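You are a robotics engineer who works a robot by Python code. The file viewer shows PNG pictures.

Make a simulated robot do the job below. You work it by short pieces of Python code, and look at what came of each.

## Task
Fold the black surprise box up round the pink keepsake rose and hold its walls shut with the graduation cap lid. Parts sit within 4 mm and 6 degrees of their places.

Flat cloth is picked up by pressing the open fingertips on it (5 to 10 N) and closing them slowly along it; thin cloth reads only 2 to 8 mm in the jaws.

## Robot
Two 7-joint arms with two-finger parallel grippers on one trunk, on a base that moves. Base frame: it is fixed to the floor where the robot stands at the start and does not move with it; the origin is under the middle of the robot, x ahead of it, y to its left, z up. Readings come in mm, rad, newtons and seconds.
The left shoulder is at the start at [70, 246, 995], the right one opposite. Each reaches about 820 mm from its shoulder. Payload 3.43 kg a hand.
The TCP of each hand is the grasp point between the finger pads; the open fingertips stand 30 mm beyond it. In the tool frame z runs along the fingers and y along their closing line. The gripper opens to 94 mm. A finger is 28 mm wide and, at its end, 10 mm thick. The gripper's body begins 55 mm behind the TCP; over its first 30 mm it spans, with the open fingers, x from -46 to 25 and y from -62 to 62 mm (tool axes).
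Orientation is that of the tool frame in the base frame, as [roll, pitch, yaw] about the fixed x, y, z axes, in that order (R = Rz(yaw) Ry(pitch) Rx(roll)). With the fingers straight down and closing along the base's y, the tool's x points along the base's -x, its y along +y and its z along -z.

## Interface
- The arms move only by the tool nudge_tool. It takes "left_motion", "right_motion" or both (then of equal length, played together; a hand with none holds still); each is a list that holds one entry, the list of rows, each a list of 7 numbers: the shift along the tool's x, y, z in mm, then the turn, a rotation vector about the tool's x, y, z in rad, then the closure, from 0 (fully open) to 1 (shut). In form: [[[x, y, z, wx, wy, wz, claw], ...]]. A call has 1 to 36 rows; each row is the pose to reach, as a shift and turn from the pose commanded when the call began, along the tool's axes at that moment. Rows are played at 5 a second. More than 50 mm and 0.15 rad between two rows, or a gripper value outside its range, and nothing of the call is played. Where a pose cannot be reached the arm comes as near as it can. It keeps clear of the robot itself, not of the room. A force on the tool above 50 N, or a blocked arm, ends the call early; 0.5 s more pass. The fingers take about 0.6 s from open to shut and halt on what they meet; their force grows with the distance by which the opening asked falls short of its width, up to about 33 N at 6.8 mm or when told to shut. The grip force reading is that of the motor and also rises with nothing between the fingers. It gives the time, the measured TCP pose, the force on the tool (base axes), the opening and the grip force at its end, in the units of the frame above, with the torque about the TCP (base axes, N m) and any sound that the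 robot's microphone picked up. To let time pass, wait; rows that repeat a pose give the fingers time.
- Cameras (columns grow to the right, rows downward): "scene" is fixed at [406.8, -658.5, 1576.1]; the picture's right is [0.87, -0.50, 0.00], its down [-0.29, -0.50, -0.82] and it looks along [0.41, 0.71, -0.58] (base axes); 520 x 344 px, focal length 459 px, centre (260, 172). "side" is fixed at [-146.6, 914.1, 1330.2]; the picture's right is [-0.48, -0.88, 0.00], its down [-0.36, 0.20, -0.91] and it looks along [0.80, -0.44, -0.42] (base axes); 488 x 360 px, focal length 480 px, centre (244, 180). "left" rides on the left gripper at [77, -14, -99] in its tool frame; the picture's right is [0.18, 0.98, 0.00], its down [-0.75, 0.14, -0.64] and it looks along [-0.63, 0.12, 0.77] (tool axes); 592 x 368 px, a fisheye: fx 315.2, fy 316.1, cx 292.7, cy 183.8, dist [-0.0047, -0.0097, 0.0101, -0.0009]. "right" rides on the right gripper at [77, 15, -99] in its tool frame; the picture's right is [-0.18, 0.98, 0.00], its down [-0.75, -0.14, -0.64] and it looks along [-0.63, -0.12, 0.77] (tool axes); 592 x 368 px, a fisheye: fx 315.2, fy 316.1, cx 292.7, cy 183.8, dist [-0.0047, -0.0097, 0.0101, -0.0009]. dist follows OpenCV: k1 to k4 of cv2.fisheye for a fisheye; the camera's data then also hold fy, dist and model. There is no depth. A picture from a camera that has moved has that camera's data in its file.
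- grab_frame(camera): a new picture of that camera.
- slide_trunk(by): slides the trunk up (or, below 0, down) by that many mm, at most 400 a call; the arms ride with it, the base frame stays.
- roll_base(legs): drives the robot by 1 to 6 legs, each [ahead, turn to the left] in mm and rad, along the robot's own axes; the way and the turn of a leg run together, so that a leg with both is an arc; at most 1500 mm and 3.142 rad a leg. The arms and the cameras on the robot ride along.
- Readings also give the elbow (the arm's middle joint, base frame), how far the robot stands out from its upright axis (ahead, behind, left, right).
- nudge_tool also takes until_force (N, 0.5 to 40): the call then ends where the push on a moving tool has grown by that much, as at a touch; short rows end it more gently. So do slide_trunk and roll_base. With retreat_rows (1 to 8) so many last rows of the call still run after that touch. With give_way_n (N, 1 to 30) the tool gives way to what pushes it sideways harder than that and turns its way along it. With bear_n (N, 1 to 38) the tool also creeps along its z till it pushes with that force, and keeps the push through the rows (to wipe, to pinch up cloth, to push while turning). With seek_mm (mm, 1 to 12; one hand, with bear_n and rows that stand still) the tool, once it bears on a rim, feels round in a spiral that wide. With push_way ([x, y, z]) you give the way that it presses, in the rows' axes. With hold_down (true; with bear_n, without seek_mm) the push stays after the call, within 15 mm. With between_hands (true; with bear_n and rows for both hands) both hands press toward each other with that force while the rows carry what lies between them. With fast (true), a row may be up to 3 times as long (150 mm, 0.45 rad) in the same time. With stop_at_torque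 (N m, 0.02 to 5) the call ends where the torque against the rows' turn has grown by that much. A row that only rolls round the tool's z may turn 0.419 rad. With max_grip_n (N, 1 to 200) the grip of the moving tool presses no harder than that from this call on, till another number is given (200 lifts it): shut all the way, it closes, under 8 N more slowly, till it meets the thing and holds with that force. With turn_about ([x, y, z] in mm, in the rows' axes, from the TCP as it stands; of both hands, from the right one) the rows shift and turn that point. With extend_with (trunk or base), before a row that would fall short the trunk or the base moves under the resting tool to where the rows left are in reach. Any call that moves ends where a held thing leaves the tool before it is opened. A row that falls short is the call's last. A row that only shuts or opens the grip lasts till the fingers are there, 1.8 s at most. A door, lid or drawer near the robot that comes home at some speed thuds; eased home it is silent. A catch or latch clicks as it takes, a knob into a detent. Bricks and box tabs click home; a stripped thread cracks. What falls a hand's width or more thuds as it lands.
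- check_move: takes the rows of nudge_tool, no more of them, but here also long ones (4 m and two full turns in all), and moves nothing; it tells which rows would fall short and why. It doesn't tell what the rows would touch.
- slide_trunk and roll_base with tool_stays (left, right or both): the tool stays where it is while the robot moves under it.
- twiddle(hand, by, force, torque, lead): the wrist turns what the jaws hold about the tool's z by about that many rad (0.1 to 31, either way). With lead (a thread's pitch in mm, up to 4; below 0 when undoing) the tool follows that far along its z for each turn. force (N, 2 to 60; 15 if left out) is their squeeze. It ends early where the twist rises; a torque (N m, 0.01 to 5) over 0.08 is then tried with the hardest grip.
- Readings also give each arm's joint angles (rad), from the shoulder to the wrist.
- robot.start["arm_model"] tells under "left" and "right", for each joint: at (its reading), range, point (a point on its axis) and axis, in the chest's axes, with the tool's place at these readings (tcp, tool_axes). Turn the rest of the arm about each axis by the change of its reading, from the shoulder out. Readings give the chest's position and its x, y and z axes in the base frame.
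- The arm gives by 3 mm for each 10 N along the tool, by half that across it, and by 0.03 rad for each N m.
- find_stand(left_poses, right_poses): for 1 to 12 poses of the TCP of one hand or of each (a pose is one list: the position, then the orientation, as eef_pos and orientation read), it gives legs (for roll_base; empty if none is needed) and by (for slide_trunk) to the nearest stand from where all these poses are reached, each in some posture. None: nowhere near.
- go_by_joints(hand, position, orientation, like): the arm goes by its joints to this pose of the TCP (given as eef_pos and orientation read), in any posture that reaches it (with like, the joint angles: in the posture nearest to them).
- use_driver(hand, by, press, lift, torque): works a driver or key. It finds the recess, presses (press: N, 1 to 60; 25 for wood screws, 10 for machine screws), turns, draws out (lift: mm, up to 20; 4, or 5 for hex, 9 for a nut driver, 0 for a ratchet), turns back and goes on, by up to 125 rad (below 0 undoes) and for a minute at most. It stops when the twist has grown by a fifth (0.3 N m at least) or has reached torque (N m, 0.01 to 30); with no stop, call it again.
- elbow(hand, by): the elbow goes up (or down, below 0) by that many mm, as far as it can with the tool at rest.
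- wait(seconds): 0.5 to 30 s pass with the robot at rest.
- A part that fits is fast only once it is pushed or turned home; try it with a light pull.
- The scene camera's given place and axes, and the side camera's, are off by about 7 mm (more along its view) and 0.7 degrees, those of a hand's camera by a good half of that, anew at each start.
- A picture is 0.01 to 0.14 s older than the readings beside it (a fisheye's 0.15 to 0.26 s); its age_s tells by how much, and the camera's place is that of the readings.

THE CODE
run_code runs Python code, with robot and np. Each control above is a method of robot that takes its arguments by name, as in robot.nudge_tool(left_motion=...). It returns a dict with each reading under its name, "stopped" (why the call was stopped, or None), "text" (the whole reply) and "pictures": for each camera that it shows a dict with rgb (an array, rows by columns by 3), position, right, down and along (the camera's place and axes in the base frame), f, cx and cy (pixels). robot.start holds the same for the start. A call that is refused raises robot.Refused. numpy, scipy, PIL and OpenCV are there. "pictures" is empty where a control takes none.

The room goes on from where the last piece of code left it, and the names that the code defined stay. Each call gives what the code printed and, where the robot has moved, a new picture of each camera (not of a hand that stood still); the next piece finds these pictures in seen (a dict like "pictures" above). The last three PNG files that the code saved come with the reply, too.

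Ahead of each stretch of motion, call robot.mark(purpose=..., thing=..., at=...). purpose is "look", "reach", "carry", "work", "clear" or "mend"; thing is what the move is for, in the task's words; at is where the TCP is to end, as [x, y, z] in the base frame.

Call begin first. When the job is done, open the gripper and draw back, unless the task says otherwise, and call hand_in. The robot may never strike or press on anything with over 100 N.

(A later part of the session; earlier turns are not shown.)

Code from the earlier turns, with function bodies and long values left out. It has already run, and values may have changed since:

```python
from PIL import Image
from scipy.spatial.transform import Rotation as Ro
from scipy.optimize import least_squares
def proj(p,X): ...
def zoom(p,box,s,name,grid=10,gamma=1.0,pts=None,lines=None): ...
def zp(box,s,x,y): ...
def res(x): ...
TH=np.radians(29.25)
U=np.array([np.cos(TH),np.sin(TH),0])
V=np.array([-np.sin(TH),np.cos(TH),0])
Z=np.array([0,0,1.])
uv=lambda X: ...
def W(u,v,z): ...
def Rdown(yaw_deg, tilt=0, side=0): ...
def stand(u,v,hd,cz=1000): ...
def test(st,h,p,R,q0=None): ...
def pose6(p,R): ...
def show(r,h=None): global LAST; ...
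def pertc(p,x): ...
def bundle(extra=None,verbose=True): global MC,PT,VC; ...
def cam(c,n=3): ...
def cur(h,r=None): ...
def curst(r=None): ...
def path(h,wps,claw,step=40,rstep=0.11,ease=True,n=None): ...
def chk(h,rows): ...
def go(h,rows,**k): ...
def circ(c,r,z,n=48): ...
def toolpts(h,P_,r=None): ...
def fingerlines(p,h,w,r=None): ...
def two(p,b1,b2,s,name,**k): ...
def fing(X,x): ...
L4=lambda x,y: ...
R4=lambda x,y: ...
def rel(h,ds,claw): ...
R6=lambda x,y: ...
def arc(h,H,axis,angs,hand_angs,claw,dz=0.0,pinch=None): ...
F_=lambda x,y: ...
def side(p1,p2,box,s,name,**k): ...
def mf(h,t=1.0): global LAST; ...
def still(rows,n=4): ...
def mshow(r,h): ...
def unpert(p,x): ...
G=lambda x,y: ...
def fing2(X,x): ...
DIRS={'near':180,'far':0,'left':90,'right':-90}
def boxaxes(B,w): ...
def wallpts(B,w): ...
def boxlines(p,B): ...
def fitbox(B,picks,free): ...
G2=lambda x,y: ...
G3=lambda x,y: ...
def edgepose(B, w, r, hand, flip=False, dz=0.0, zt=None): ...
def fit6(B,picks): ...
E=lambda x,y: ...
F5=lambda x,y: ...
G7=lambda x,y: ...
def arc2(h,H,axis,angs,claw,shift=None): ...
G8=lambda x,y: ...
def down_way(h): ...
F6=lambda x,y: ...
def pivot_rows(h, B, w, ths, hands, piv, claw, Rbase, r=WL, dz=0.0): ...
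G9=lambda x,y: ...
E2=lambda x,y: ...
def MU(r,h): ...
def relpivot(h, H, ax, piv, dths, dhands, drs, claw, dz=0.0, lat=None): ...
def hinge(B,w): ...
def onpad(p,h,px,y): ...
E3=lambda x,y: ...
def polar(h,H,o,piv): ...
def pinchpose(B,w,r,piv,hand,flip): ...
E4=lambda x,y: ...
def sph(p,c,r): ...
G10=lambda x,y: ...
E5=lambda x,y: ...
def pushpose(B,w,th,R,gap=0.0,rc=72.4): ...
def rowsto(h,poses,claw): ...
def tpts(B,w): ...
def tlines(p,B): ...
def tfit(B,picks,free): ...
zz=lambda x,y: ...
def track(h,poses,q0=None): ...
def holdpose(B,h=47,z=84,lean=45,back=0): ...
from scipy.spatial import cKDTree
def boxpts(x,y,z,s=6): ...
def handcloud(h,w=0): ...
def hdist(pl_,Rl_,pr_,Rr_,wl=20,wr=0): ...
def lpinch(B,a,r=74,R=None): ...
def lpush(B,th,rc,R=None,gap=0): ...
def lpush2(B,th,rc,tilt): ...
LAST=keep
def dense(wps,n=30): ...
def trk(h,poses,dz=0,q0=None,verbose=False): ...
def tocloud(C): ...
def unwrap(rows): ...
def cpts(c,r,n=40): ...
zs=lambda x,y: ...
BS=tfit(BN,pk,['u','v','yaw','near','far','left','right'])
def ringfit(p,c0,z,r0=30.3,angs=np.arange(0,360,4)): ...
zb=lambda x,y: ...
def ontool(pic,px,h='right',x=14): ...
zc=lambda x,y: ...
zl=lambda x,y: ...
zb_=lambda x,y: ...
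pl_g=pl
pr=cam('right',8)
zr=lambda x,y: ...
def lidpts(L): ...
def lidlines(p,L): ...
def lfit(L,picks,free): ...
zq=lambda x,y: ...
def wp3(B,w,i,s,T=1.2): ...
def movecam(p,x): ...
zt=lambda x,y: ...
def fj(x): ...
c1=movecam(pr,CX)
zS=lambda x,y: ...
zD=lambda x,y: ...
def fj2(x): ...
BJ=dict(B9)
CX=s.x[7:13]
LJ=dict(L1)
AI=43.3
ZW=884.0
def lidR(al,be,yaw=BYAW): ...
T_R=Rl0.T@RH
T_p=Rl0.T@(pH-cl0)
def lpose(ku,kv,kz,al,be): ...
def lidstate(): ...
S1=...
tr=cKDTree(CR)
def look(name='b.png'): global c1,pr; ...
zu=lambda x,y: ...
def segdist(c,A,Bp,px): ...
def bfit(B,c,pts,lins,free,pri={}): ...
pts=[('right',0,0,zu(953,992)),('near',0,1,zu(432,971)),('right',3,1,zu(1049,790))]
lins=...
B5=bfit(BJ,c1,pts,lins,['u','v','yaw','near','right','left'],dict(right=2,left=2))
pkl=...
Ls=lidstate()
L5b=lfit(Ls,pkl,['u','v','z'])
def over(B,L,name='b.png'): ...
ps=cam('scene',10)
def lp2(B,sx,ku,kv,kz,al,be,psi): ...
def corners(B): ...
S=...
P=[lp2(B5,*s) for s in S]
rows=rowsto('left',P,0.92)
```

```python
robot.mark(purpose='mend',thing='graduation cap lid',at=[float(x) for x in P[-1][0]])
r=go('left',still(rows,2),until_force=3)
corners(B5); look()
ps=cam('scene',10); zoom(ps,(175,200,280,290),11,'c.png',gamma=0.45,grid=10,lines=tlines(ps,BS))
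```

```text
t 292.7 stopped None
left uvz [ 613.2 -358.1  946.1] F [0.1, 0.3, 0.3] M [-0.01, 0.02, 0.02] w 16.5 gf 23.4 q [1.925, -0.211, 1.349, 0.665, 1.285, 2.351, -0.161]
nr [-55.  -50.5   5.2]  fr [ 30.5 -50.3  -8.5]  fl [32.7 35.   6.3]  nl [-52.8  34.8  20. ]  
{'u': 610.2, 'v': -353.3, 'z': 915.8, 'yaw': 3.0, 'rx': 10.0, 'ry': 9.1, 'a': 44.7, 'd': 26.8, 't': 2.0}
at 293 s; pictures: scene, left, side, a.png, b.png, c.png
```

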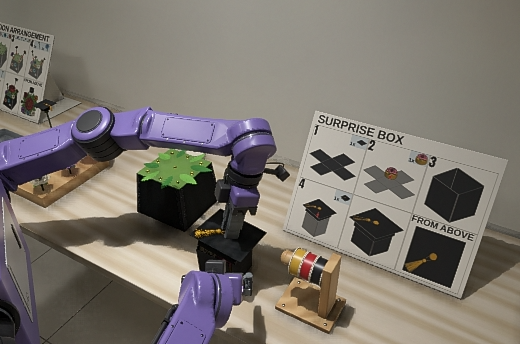

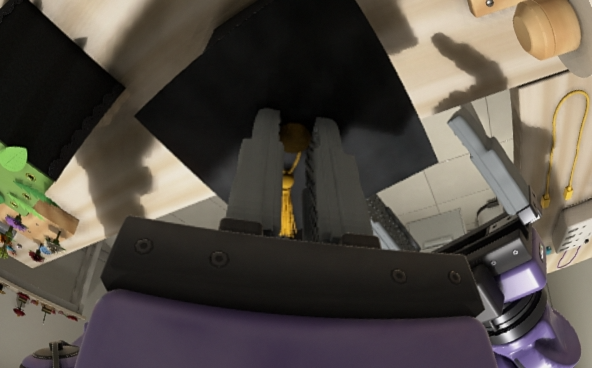

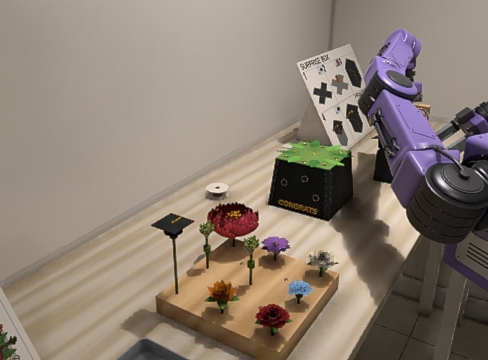

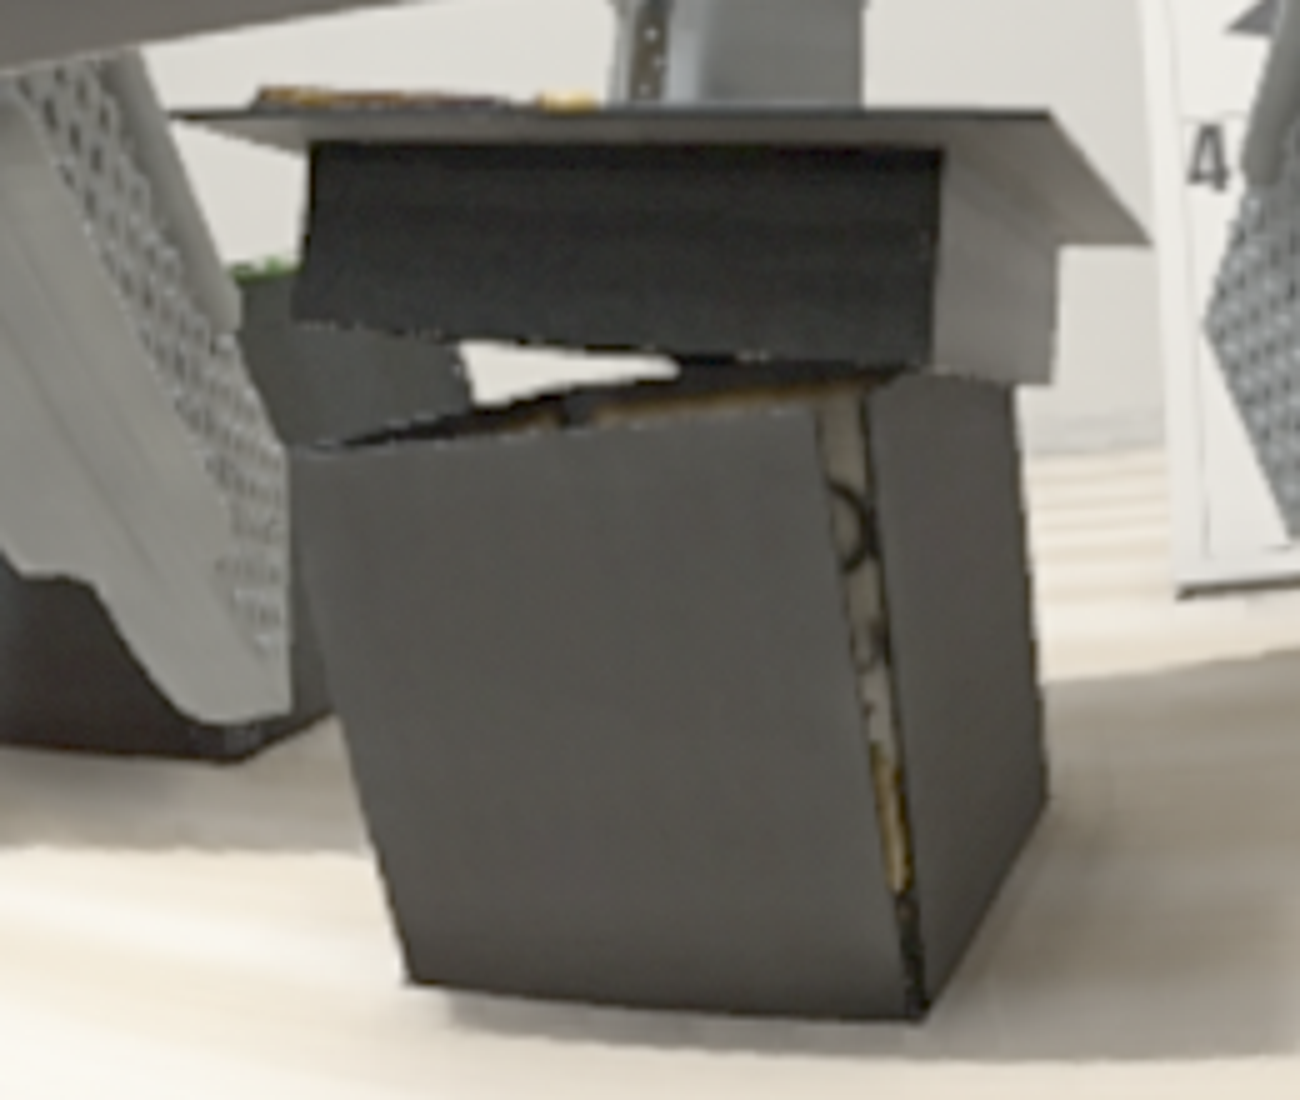

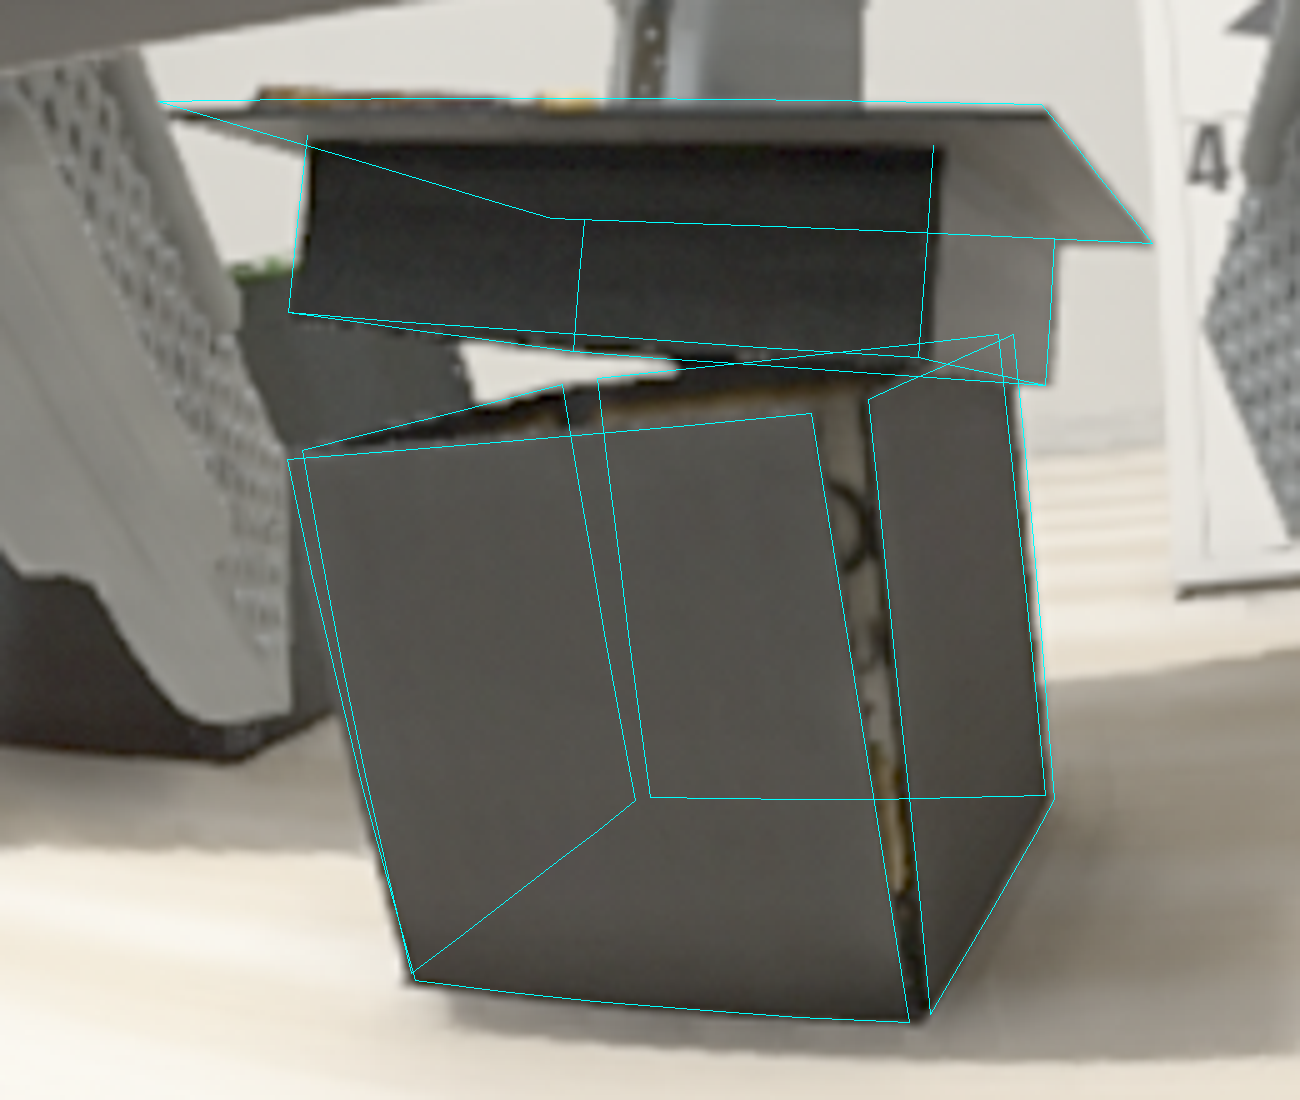

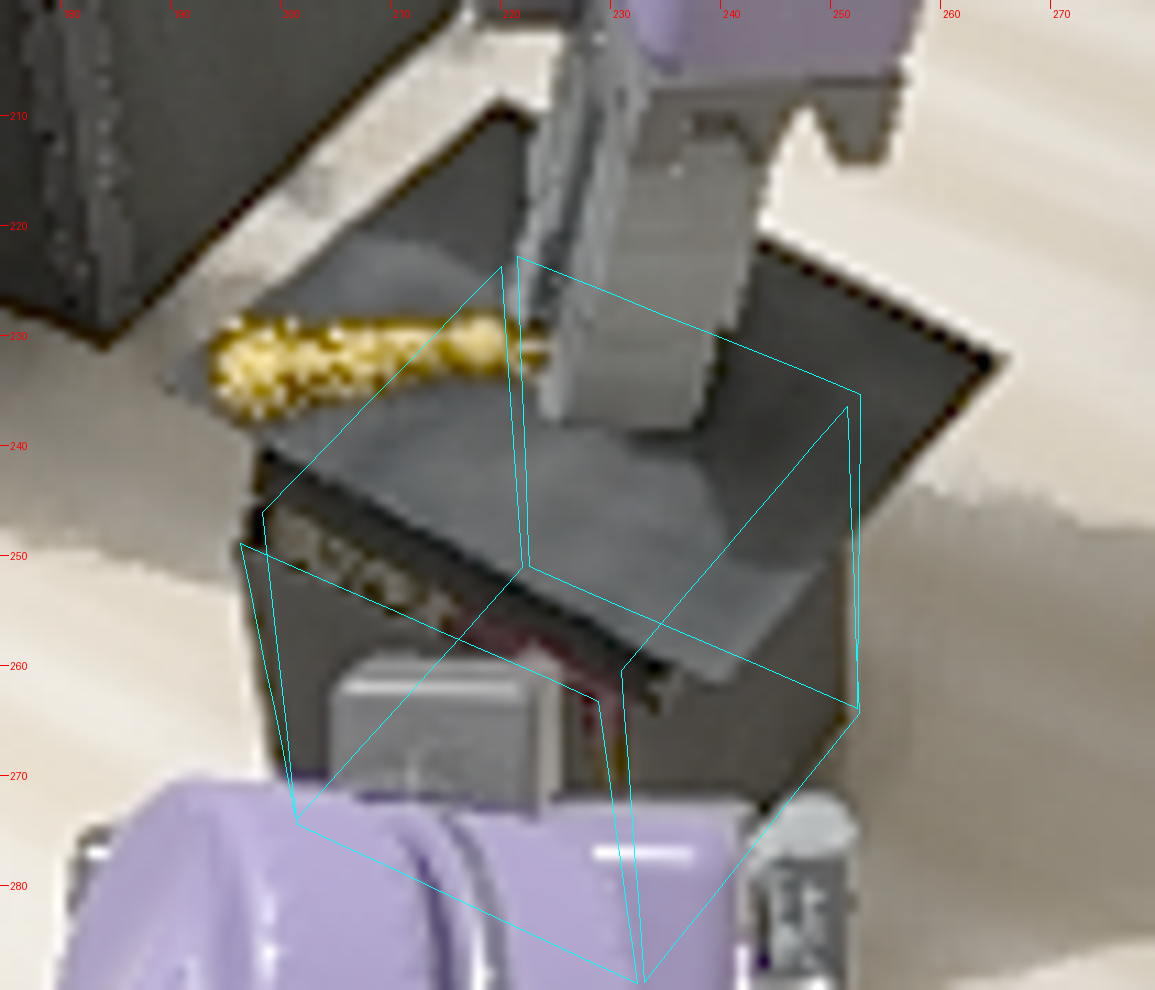

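```python
pts=[('right',0,0,zu(924,1019)),('near',0,1,zu(407,981)),('right',3,1,zu(1047,797)),('near',2,1,zu(812,409))]
lins=[('near',2,3,-1,zu(872,760)),('right',0,1,-1,zu(868,420)),('right',2,3,1,zu(1013,390)),('near',0,1,1,zu(297,500)),('near',1,2,1,zu(400,449))]
B6=bfit(BJ,c1,pts,lins,['u','v','yaw','near','right'],dict(right=2))
pkl=[(c1,'sb_nr',zu(930,362)),(c1,'sb_nl',zu(297,318)),(c1,'top_fr',zu(1153,243)),(c1,'top_nr',zu(1050,108)),(c1,'top_nl',zu(166,112)),(c1,'sb_fr',zu(1051,384)),(c1,'st_nr',zu(942,150)),(c1,'st_nl',zu(311,143))]
_lp=lidpts
def lidpts(L):
    P=_lp(L); c=W(L['u'],L['v'],L['z'])
    for k in P:
        if k.startswith('top'): P[k]=c+(P[k]-c)*59.5/60
    return P
Ls=lidstate(); L6=lfit(Ls,pkl,['u','v','z','yaw','rx','ry']); L6b=lfit(Ls,pkl,['u','v','z'])
def lcorn(L,B):
    R=Ro.from_rotvec(Z*(TH+np.radians(L['yaw']))).as_matrix()@Ro.from_euler('xy',np.radians([L['rx'],L['ry']])).as_matrix(); c=W(L['u'],L['v'],L['z'])
    for nm,(sx,sy) in dict(nr=(-1,-1),fr=(1,-1),fl=(1,1),nl=(-1,1)).items():
        print(nm,(lidR(0,0,B['yaw']).T@(c+R@[sx*AI,sy*AI,-L['d']]-W(B['u'],B['v'],ZW))).round(1),end='  ')
    print()
corners(B6); lcorn(L6,B6); lcorn(L6b,B6)
for w in ('near','right','left'):
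    print(w,(lidR(0,0,B6['yaw']).T@((wp3(B6,w,1,1)+wp3(B6,w,2,1))/2-W(B6['u'],B6['v'],ZW))).round(1))
over(B6,L6)
```

```text
{'u': 611.32, 'v': -339.95, 'yaw': 0.62, 'near': 87.19, 'far': 86.6166690252597, 'left': 88.8463458503059, 'right': 87.72} [ 0.1  0.9 -0.3 -0.6  0.3 -0.6 -0.4 -0.4 -0.3  0.3  0.4  0.1  0.1 -0.2]
{'u': 610.18, 'v': -354.09, 'z': 915.19, 'yaw': 3.27, 'rx': 9.57, 'ry': 8.79, 'a': 44.65143752013904, 'd': 26.836442454122842, 't': 2} res [-0.   0.1  0.4 -0.6 -0.   0.2  0.2 -0.2 -0.2  0.3  0.1 -0.2 -0.2  0.2
 -0.2  0.1]
{'u': 610.04, 'v': -354.36, 'z': 915.12, 'yaw': np.float64(3.049418919989825), 'rx': np.float64(9.968942303319292), 'ry': np.float64(9.105536813238317), 'a': 44.65143752013904, 'd': 26.836442454122842, 't': 2} res [ 0.4 -0.2  0.5  0.2 -0.6 -0.6  0.4 -0.4 -0.4  1.2 -0.1 -0.9 -0.2  0.
 -0.4  0.8]
nr [-47.8 -53.4   5.2]  fr [ 37.7 -49.8  -8.5]  fl [36.4 35.6  6.3]  nl [-49.   31.9  20. ]  
nr [-47.4 -54.5   4.5]  fr [ 38.1 -50.6  -8.7]  fl [36.3 34.8  5.5]  nl [-49.2  30.9  18.8]  
nr [-47.9 -54.4   4.5]  fr [ 37.5 -50.8  -9.2]  fl [36.3 34.5  5.6]  nl [-49.2  30.9  19.3]  
near [-46.6  -0.   -0. ]
right [ -0.  -45.8   0. ]
left [-0.  44.1  0.1]
at 293 s; pictures: b.png
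```

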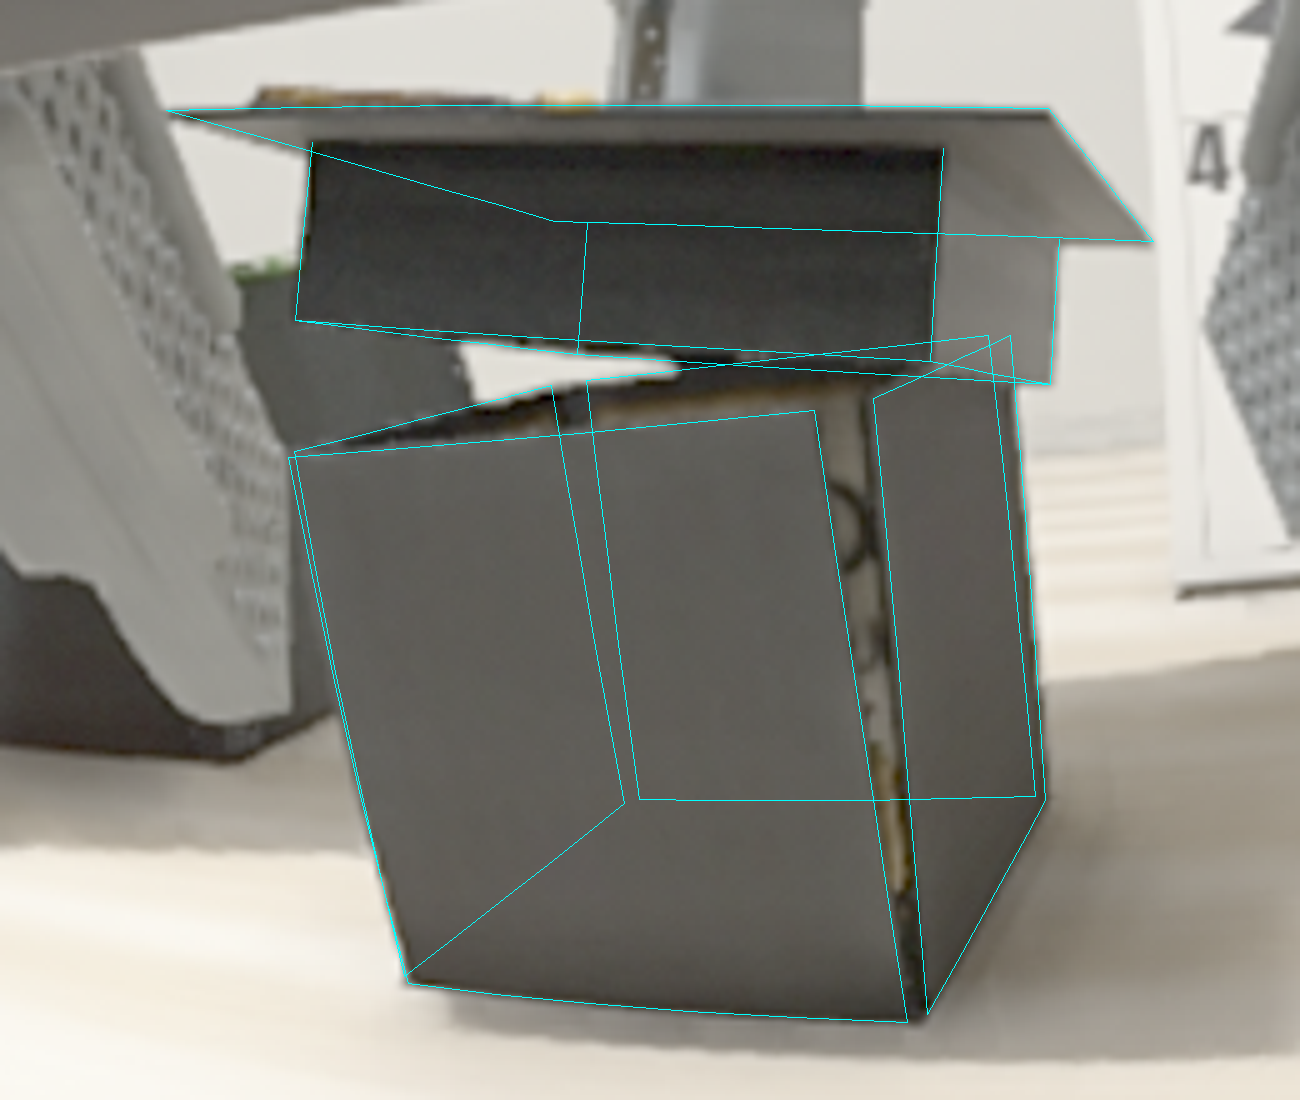

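```python
S=[(1,37.0,-49.8,-8.5,-8,10,1.8),(1,36.4,-49.8,-8.5,-6.5,10,1.4),(1,36.0,-49.8,-8.5,-5,10,1.2),(1,35.8,-49.8,-8.7,-3,10,0.9),(1,35.8,-49.8,-9,-1,10,0.7),(1,35.8,-49.8,-9,0,10,0.6)]
P=[lp2(B6,*s) for s in S]
robot.mark(purpose='work',thing='graduation cap lid',at=[float(x) for x in P[-1][0]])
r=go('left',still(rowsto('left',P,0.92),2),until_force=2.2)
corners(B6); BJ0=BJ; BJ=B6; look()
```

```text
t 294.3 stopped stopped in row 5 (left hand): the force on the tool changed by as much as was asked; the commanded pose now lies on the row's line, as far along as the tool got
left uvz [ 608.4 -357.5  943. ] F [-0.1, 0.3, 0.5] M [0.01, -0.01, -0.01] w 15.8 gf 21.3 q [1.943, -0.182, 1.363, 0.773, 1.262, 2.293, -0.086]
nr [-49.2 -51.3  -1.5]  fr [ 37.1 -50.5  -8.7]  fl [37.4 34.9  5.9]  nl [-48.9  34.   13.1]  
{'u': 607.8, 'v': -352.7, 'z': 912.6, 'yaw': 1.2, 'rx': 9.7, 'ry': 4.8, 'a': 44.7, 'd': 26.8, 't': 2.0}
at 294 s; pictures: scene, left, side, a.png, b.png
```

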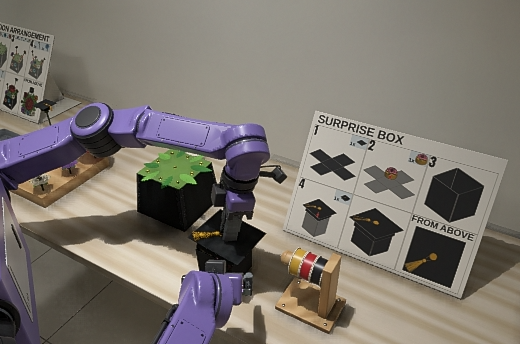

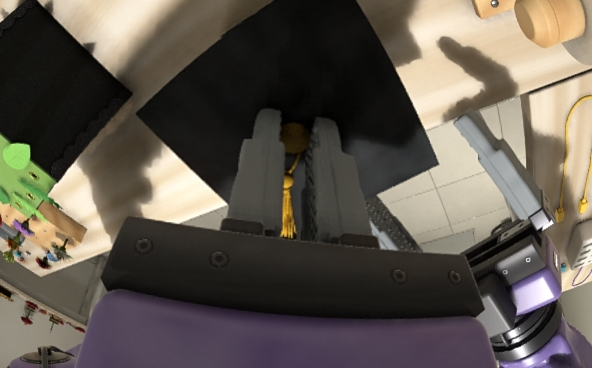

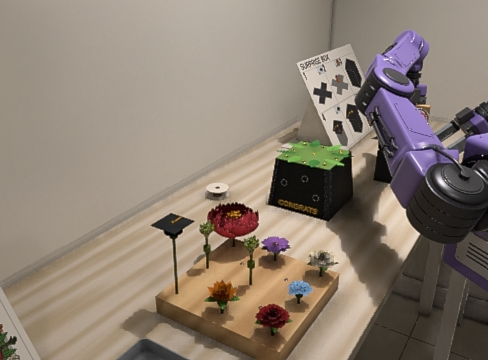

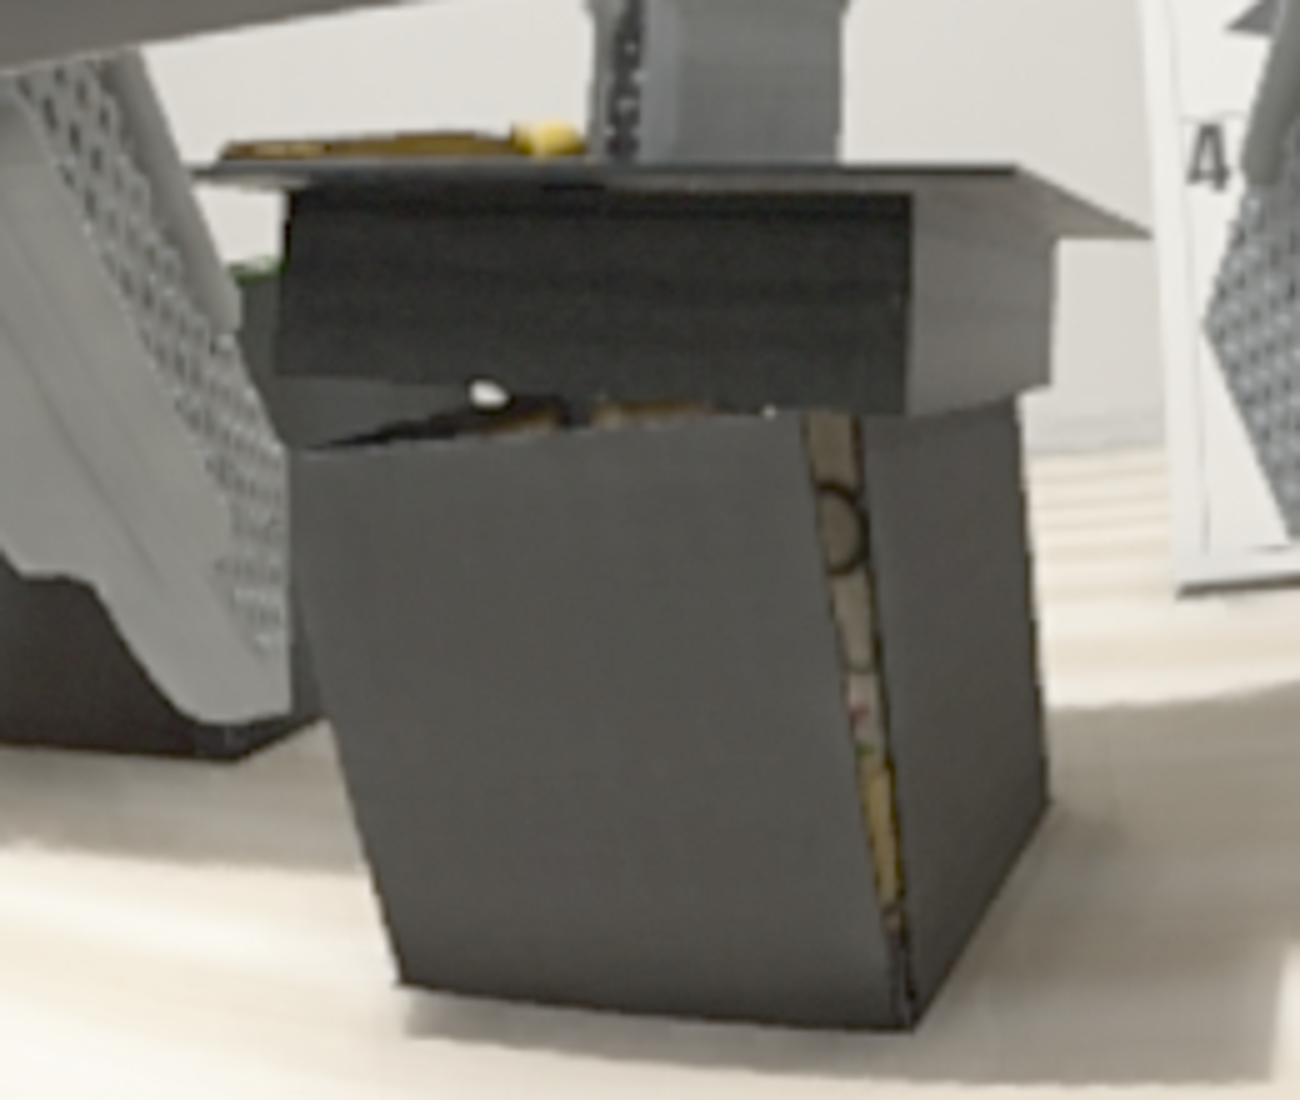

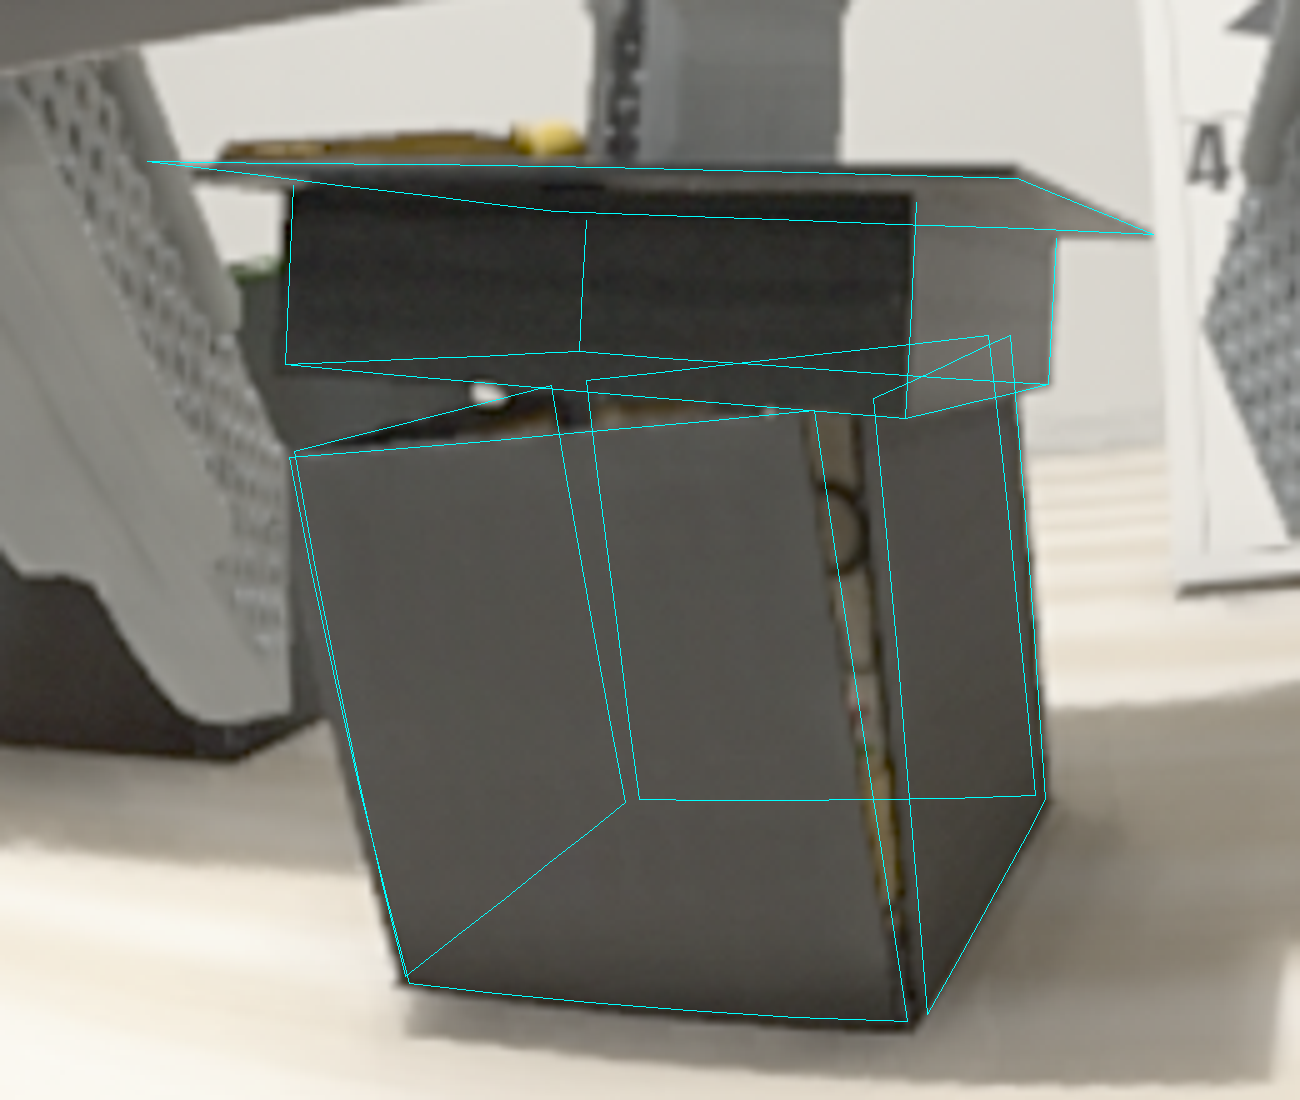

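```python
pl=cam('left',6); side(pl_g,pl,(110,0,470,250),2.2,'c.png',gamma=0.6,grid=20)
pts=[('right',0,0,zu(914,1029)),('near',0,1,zu(397,985)),('right',3,1,zu(1051,803))]
lins=[('near',2,3,-1,zu(802,420)),('near',2,3,-1,zu(858,760)),('right',0,1,-1,zu(860,430)),('right',2,3,1,zu(1016,400)),('near',1,2,1,zu(400,450))]
B7=bfit(B6,c1,pts,lins,['u','v','yaw','near','right'],dict(right=2))
pkl=[(c1,'sb_nr',zu(905,414)),(c1,'sb_nl',zu(277,372)),(c1,'top_fr',zu(1152,234)),(c1,'top_nr',zu(1018,165)),(c1,'sb_fr',zu(1050,385)),(c1,'st_nr',zu(910,195)),(c1,'st_nl',zu(287,191))]
Ls=lidstate(); L7=lfit(Ls,pkl,['u','v','z','yaw','rx','ry']); lcorn(L7,B7); corners(B7)
def rcloud(w):
    hc=handcloud('right',w); return hc[~((hc[:,2]>-54)&(np.abs(hc[:,1])<w/2-3))]
def lidcloud(p,R):
    Rl=R@T_R.T; c=p-Rl@T_p; return np.r_[boxpts((-60,60),(-60,60),(-2,0)),boxpts((-45,45),(-45,45),(-27,-2))]@Rl.T+c
LC=np.r_[lidcloud(*cur('left')),lidcloud(*lp2(B7,1,37,-50,-9,0,10,0.3))]; tl_=cKDTree(LC)
for hd,tl,zc in [(28,50,835),(28,55,840),(28,60,840),(20,50,840),(20,55,845),(15,50,845),(15,55,850)]:
    R=Rdown(hd,tl); X=W(B7['u']-44.5+5,B7['v'],zc); p=X-R@[-14,-10,30]
    hc=np.r_[boxpts((-14,14),(-10,10),(0,30)),boxpts((-14,14),(-14,14),(-55,0)),handcloud('right',0)[handcloud('right',0)[:,2]<-54]]
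    C=hc@R.T+p; T_=tocloud(C); q,e=test(curst(),'right',p,R,np.array(LAST['right_joint angles']))
    print(hd,tl,zc,np.round(uv(p)),'lid',tl_.query(C)[0].min().round(),'table',T_[T_[:,0]>465][:,2].min().round(),'q',q.round(2),round(e,3))
```

```text
{'u': 608.69, 'v': -340.3, 'yaw': -0.41, 'near': 86.68, 'far': 86.6166690252597, 'left': 88.8463458503059, 'right': 87.5} [ 0.   0.7 -0.6 -0.7  0.7 -0.7  0.2 -0.2  0.4  0.6 -0.3 -0.1]
{'u': 605.69, 'v': -352.73, 'z': 912.26, 'yaw': 1.35, 'rx': 8.64, 'ry': 5.3, 'a': 44.65143752013904, 'd': 26.836442454122842, 't': 2} res [-0.2  0.1 -0.2  0.1 -0.1  0.1  0.6 -0.1  0.1 -0.2 -0.8  0.   0.4 -0. ]
nr [-47.9 -52.6  -0.6]  fr [ 38.3 -50.   -8.6]  fl [36.9 35.6  4.3]  nl [-49.3  33.   12.3]  
nr [-45.7 -51.9  -1.5]  fr [ 40.6 -49.4  -8.7]  fl [39.4 35.9  5.9]  nl [-46.9  33.5  13.1]  
28 50 835 [ 536. -346.  844.] lid 1.0 table 814.0 q [ 2.37  0.99  0.62  2.28 -1.27 -0.3   0.01] 0.001
28 55 840 [ 536. -347.  846.] lid 6.0 table 817.0 q [ 2.34  1.04  0.61  2.3  -1.3  -0.21 -0.06] 0.0
28 60 840 [ 535. -347.  843.] lid 12.0 table 816.0 q [ 2.29  1.09  0.6   2.3  -1.3  -0.11 -0.19] 0.001
20 50 840 [ 536. -342.  849.] lid 11.0 table 819.0 q [ 2.43  0.95  0.59  2.35 -1.86 -0.32  0.75] 0.0
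20 55 845 [ 535. -342.  851.] lid 15.0 table 822.0 q [ 2.29  1.08  0.69  2.37 -2.02 -0.34  0.79] 0.001
15 50 845 [ 536. -339.  854.] lid 18.0 table 824.0 q [ 2.38  0.98  0.67  2.39 -2.   -0.46  1.01] 0.001
15 55 850 [ 535. -339.  856.] lid 18.0 table 827.0 q [ 2.25  1.09  0.76  2.41 -2.16 -0.47  1.06] 0.0
at 294 s; pictures: c.png
```

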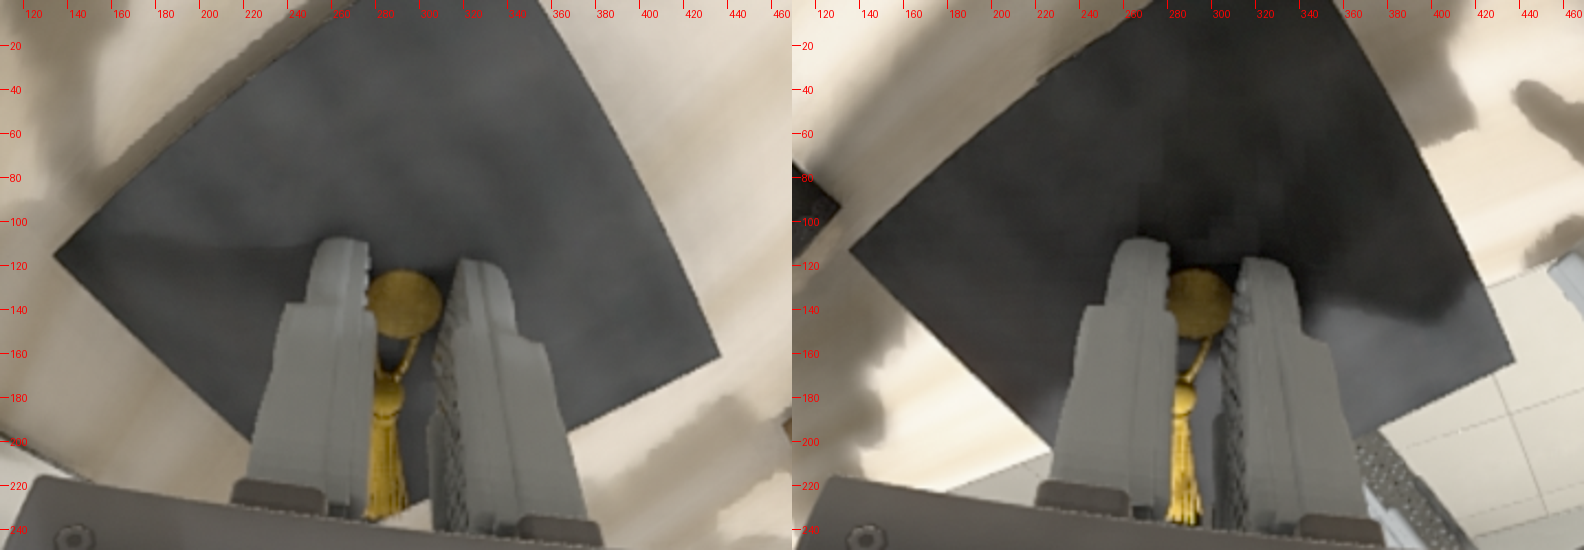

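```python
Ls=lidstate(); p,R=cur('left')
Rl_old=R@T_R.T; c_old=p-Rl_old@T_p; btn=c_old+Rl_old@[0,0,3]
Rl_new=lidR(-(Ls['ry']+0.65),Ls['rx']-0.85,Ls['yaw']); c_new=btn-Rl_new@[0,0,3]-U*0.8-V*0.4
T_R=Rl_new.T@R; T_p=Rl_new.T@(p-c_new); corners(B7)
def rc2(w):
    b=handcloud('right',0); b=b[b[:,2]<-54]
    return np.r_[b,boxpts((-14,14),(w/2,w/2+10),(0,30)),boxpts((-14,14),(-w/2-10,-w/2),(0,30)),boxpts((-14,14),(w/2,w/2+14),(-55,0)),boxpts((-14,14),(-w/2-14,-w/2),(-55,0))]
RT=Rdown(17,50); off=np.r_[CX[:2],0]   # where the right hand really is, against its readings
Xw=W(B7['u']-44.9,B7['v'],843)
p_touch=Xw-RT@[-14,-10,30]-off; print(uv(p_touch), off@U, off@V)
p0,R0=cur('right')
wr=[(W(498,-388,884),Rdown(25,50)),(p_touch-U*22+Z*3-V*6,Rdown(18,50)),(p_touch-U*6,RT)]
rr=path('right',wr,1.0,n=11)
for x,c in zip(rr,[0.4,0.7,1,1,1,1,1,1,1,1,1]): x[6]=float(c)
BC=tocloud(np.zeros((1,3))); boxc=boxpts((-48,45),(-46,45),(0,85))@lidR(0,0,0).T+W(B7['u'],B7['v'],799); tb=cKDTree(boxc)
for i,x in enumerate(rr):
    pp=p0+R0@np.array(x[:3])+off; RR_=R0@Ro.from_rotvec(x[3:6]).as_matrix()
    print(i,np.round(uv(pp)),[(float(tl_.query(rc2(w)@RR_.T+pp)[0].min().round()),float(tb.query(rc2(w)@RR_.T+pp)[0].min().round())) for w in (94,47,0)])
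c=chk('right',rr)
```

```text
nr [-46.8 -52.8  -0.4]  fr [ 39.4 -50.4  -8.6]  fl [38.3 35.2  4.7]  nl [-47.9  32.8  12.9]  
[ 530.5 -336.3  851.6] -0.21407808139273726 -3.7377258973081533
0 [ 502. -401.  896.] [(20.0, 44.0), (8.0, 29.0), (14.0, 28.0)]
1 [ 499. -397.  890.] [(19.0, 41.0), (12.0, 29.0), (20.0, 29.0)]
2 [ 498. -392.  884.] [(19.0, 37.0), (16.0, 28.0), (26.0, 30.0)]
3 [ 498. -385.  878.] [(20.0, 33.0), (20.0, 26.0), (27.0, 30.0)]
4 [ 499. -376.  871.] [(22.0, 26.0), (20.0, 22.0), (29.0, 29.0)]
5 [ 501. -366.  864.] [(22.0, 18.0), (24.0, 18.0), (33.0, 27.0)]
6 [ 504. -357.  859.] [(23.0, 12.0), (28.0, 16.0), (35.0, 24.0)]
7 [ 507. -349.  856.] [(22.0, 8.0), (29.0, 13.0), (37.0, 20.0)]
8 [ 512. -343.  853.] [(21.0, 3.0), (28.0, 9.0), (36.0, 16.0)]
9 [ 519. -341.  852.] [(17.0, 2.0), (24.0, 3.0), (31.0, 9.0)]
10 [ 524. -340.  852.] [(14.0, 1.0), (20.0, 2.0), (25.0, 4.0)]
11 rows; every row is in reach
at 294 s; pictures: scene, side
```

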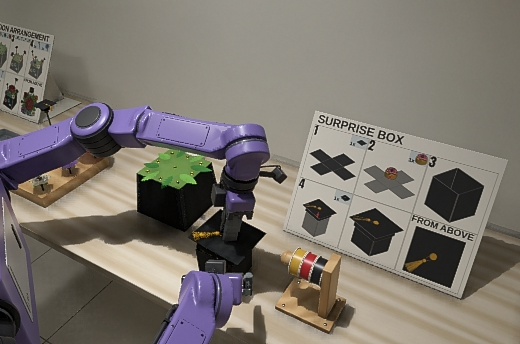

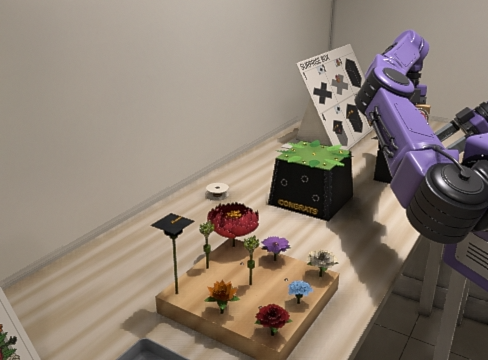

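```python
for x,c in zip(rr,[0,0.6,1,1,1,1,1,1,1,1,1]): x[6]=float(c)
pl_,Rl_=lp2(B7,1,39.4,-50.4,-8.2,-6.4,8.9,1.2)
rl=path('left',[(pl_,Rl_)],0.92,n=4); rl=still(rl,len(rr)-4)
print(np.round(rl[-1],3))
robot.mark(purpose='reach',thing='black surprise box (near wall)',at=[float(x) for x in p_touch])
r=robot.nudge_tool(left_motion=[still(rl,2)],right_motion=[still(rr,2)]); show(r); corners(B7)
pr=cam('right',6); c1=movecam(pr,CX); p,R=cur('right')
fl=[proj(c1,np.array([p+off+R@np.array(x) for x in [(-14,-10,30),(14,-10,30),(14,10,30),(-14,10,30),(-14,-10,30)]]))]
zoom(pr,(120,30,480,270),3.6,'t.png',gamma=0.45,grid=0,lines=fl+lidlines(c1,lidstate())+[proj(c1,np.linspace(wp3(B7,w,i,1),wp3(B7,w,(i+1)%4,1),6)) for w in ('near','right') for i in range(4)]); Image.open('t.png').rotate(180).save('b.png')
import os; os.remove('t.png')
```

```text
[ 0.662 -0.838 -1.129 -0.011 -0.012  0.003  0.92 ]
t 297.5 stopped None
left uvz [ 609.7 -357.3  944.1] F [-0.4, 0.2, -1.0] M [0.0, -0.01, 0.0] w 15.8 gf 21.2 q [1.939, -0.185, 1.361, 0.75, 1.271, 2.307, -0.11]
right uvz [ 524.9 -335.8  850.6] F [-0.9, -0.2, 0.2] M [0.02, 0.02, 0.03] w 49.0 gf 0.0 q [2.344, 1.045, 0.702, 2.414, -1.922, -0.48, 0.878]
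nr [-46.8 -52.7   1.8]  fr [ 39.2 -50.2  -8.3]  fl [38.3 35.4  4.9]  nl [-47.7  32.9  15. ]
at 298 s; pictures: scene, right, side, b.png
```

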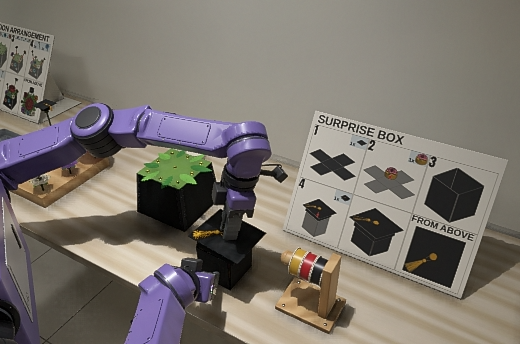

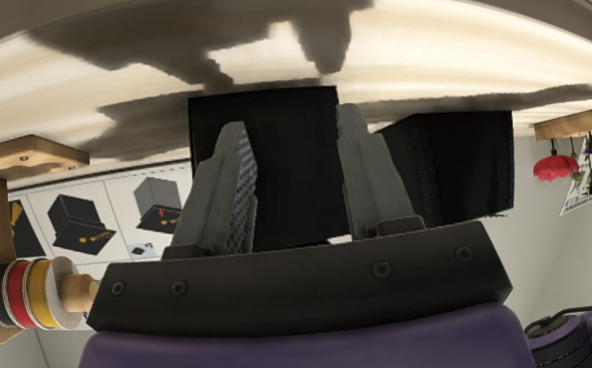

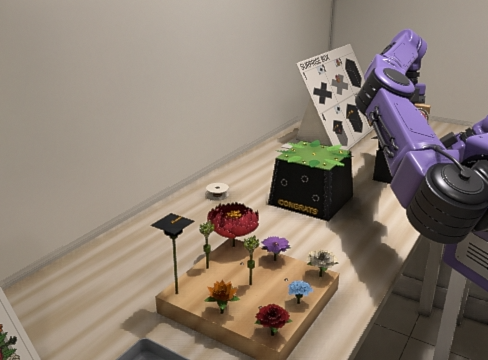

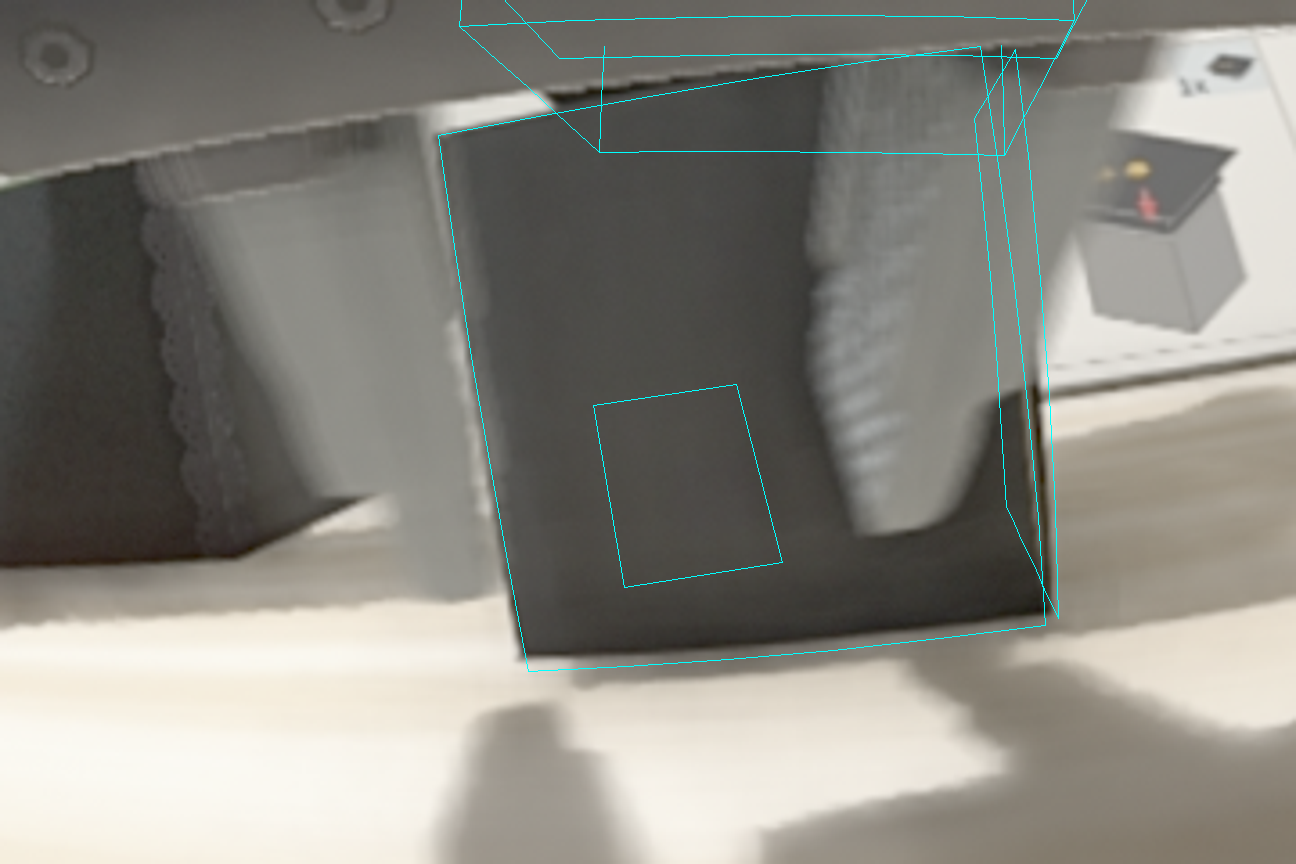

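```python
robot.mark(purpose='work',thing='black surprise box (near wall)',at=[float(x) for x in p_touch+U*5])
r=go('right',[[0,0,0,0,0,0,1.0]]+still(rel('right',[U*3,U*6,U*8.5,U*10.5],1.0),2),max_grip_n=200)
ps=cam('scene',8); pr=cam('right',6); c1=movecam(pr,CX)
zoom(pr,(120,30,480,270),3.6,'t.png',gamma=0.45,grid=0,lines=[proj(c1,np.linspace(wp3(B7,w,i,1),wp3(B7,w,(i+1)%4,1),6)) for w in ('near','right') for i in range(4)]); Image.open('t.png').rotate(180).save('b.png'); os.remove('t.png')
zoom(ps,(175,200,280,300),10,'a.png',gamma=0.45,grid=10)
```

```text
t 299.9 stopped None
right uvz [ 535.5 -336.6  852.2] F [-0.5, 0.5, -0.4] M [-0.02, 0.03, 0.01] w 0.0 gf 25.7 q [2.325, 1.002, 0.723, 2.377, -1.916, -0.463, 0.888]
at 300 s; pictures: scene, right, side, b.png, a.png
```

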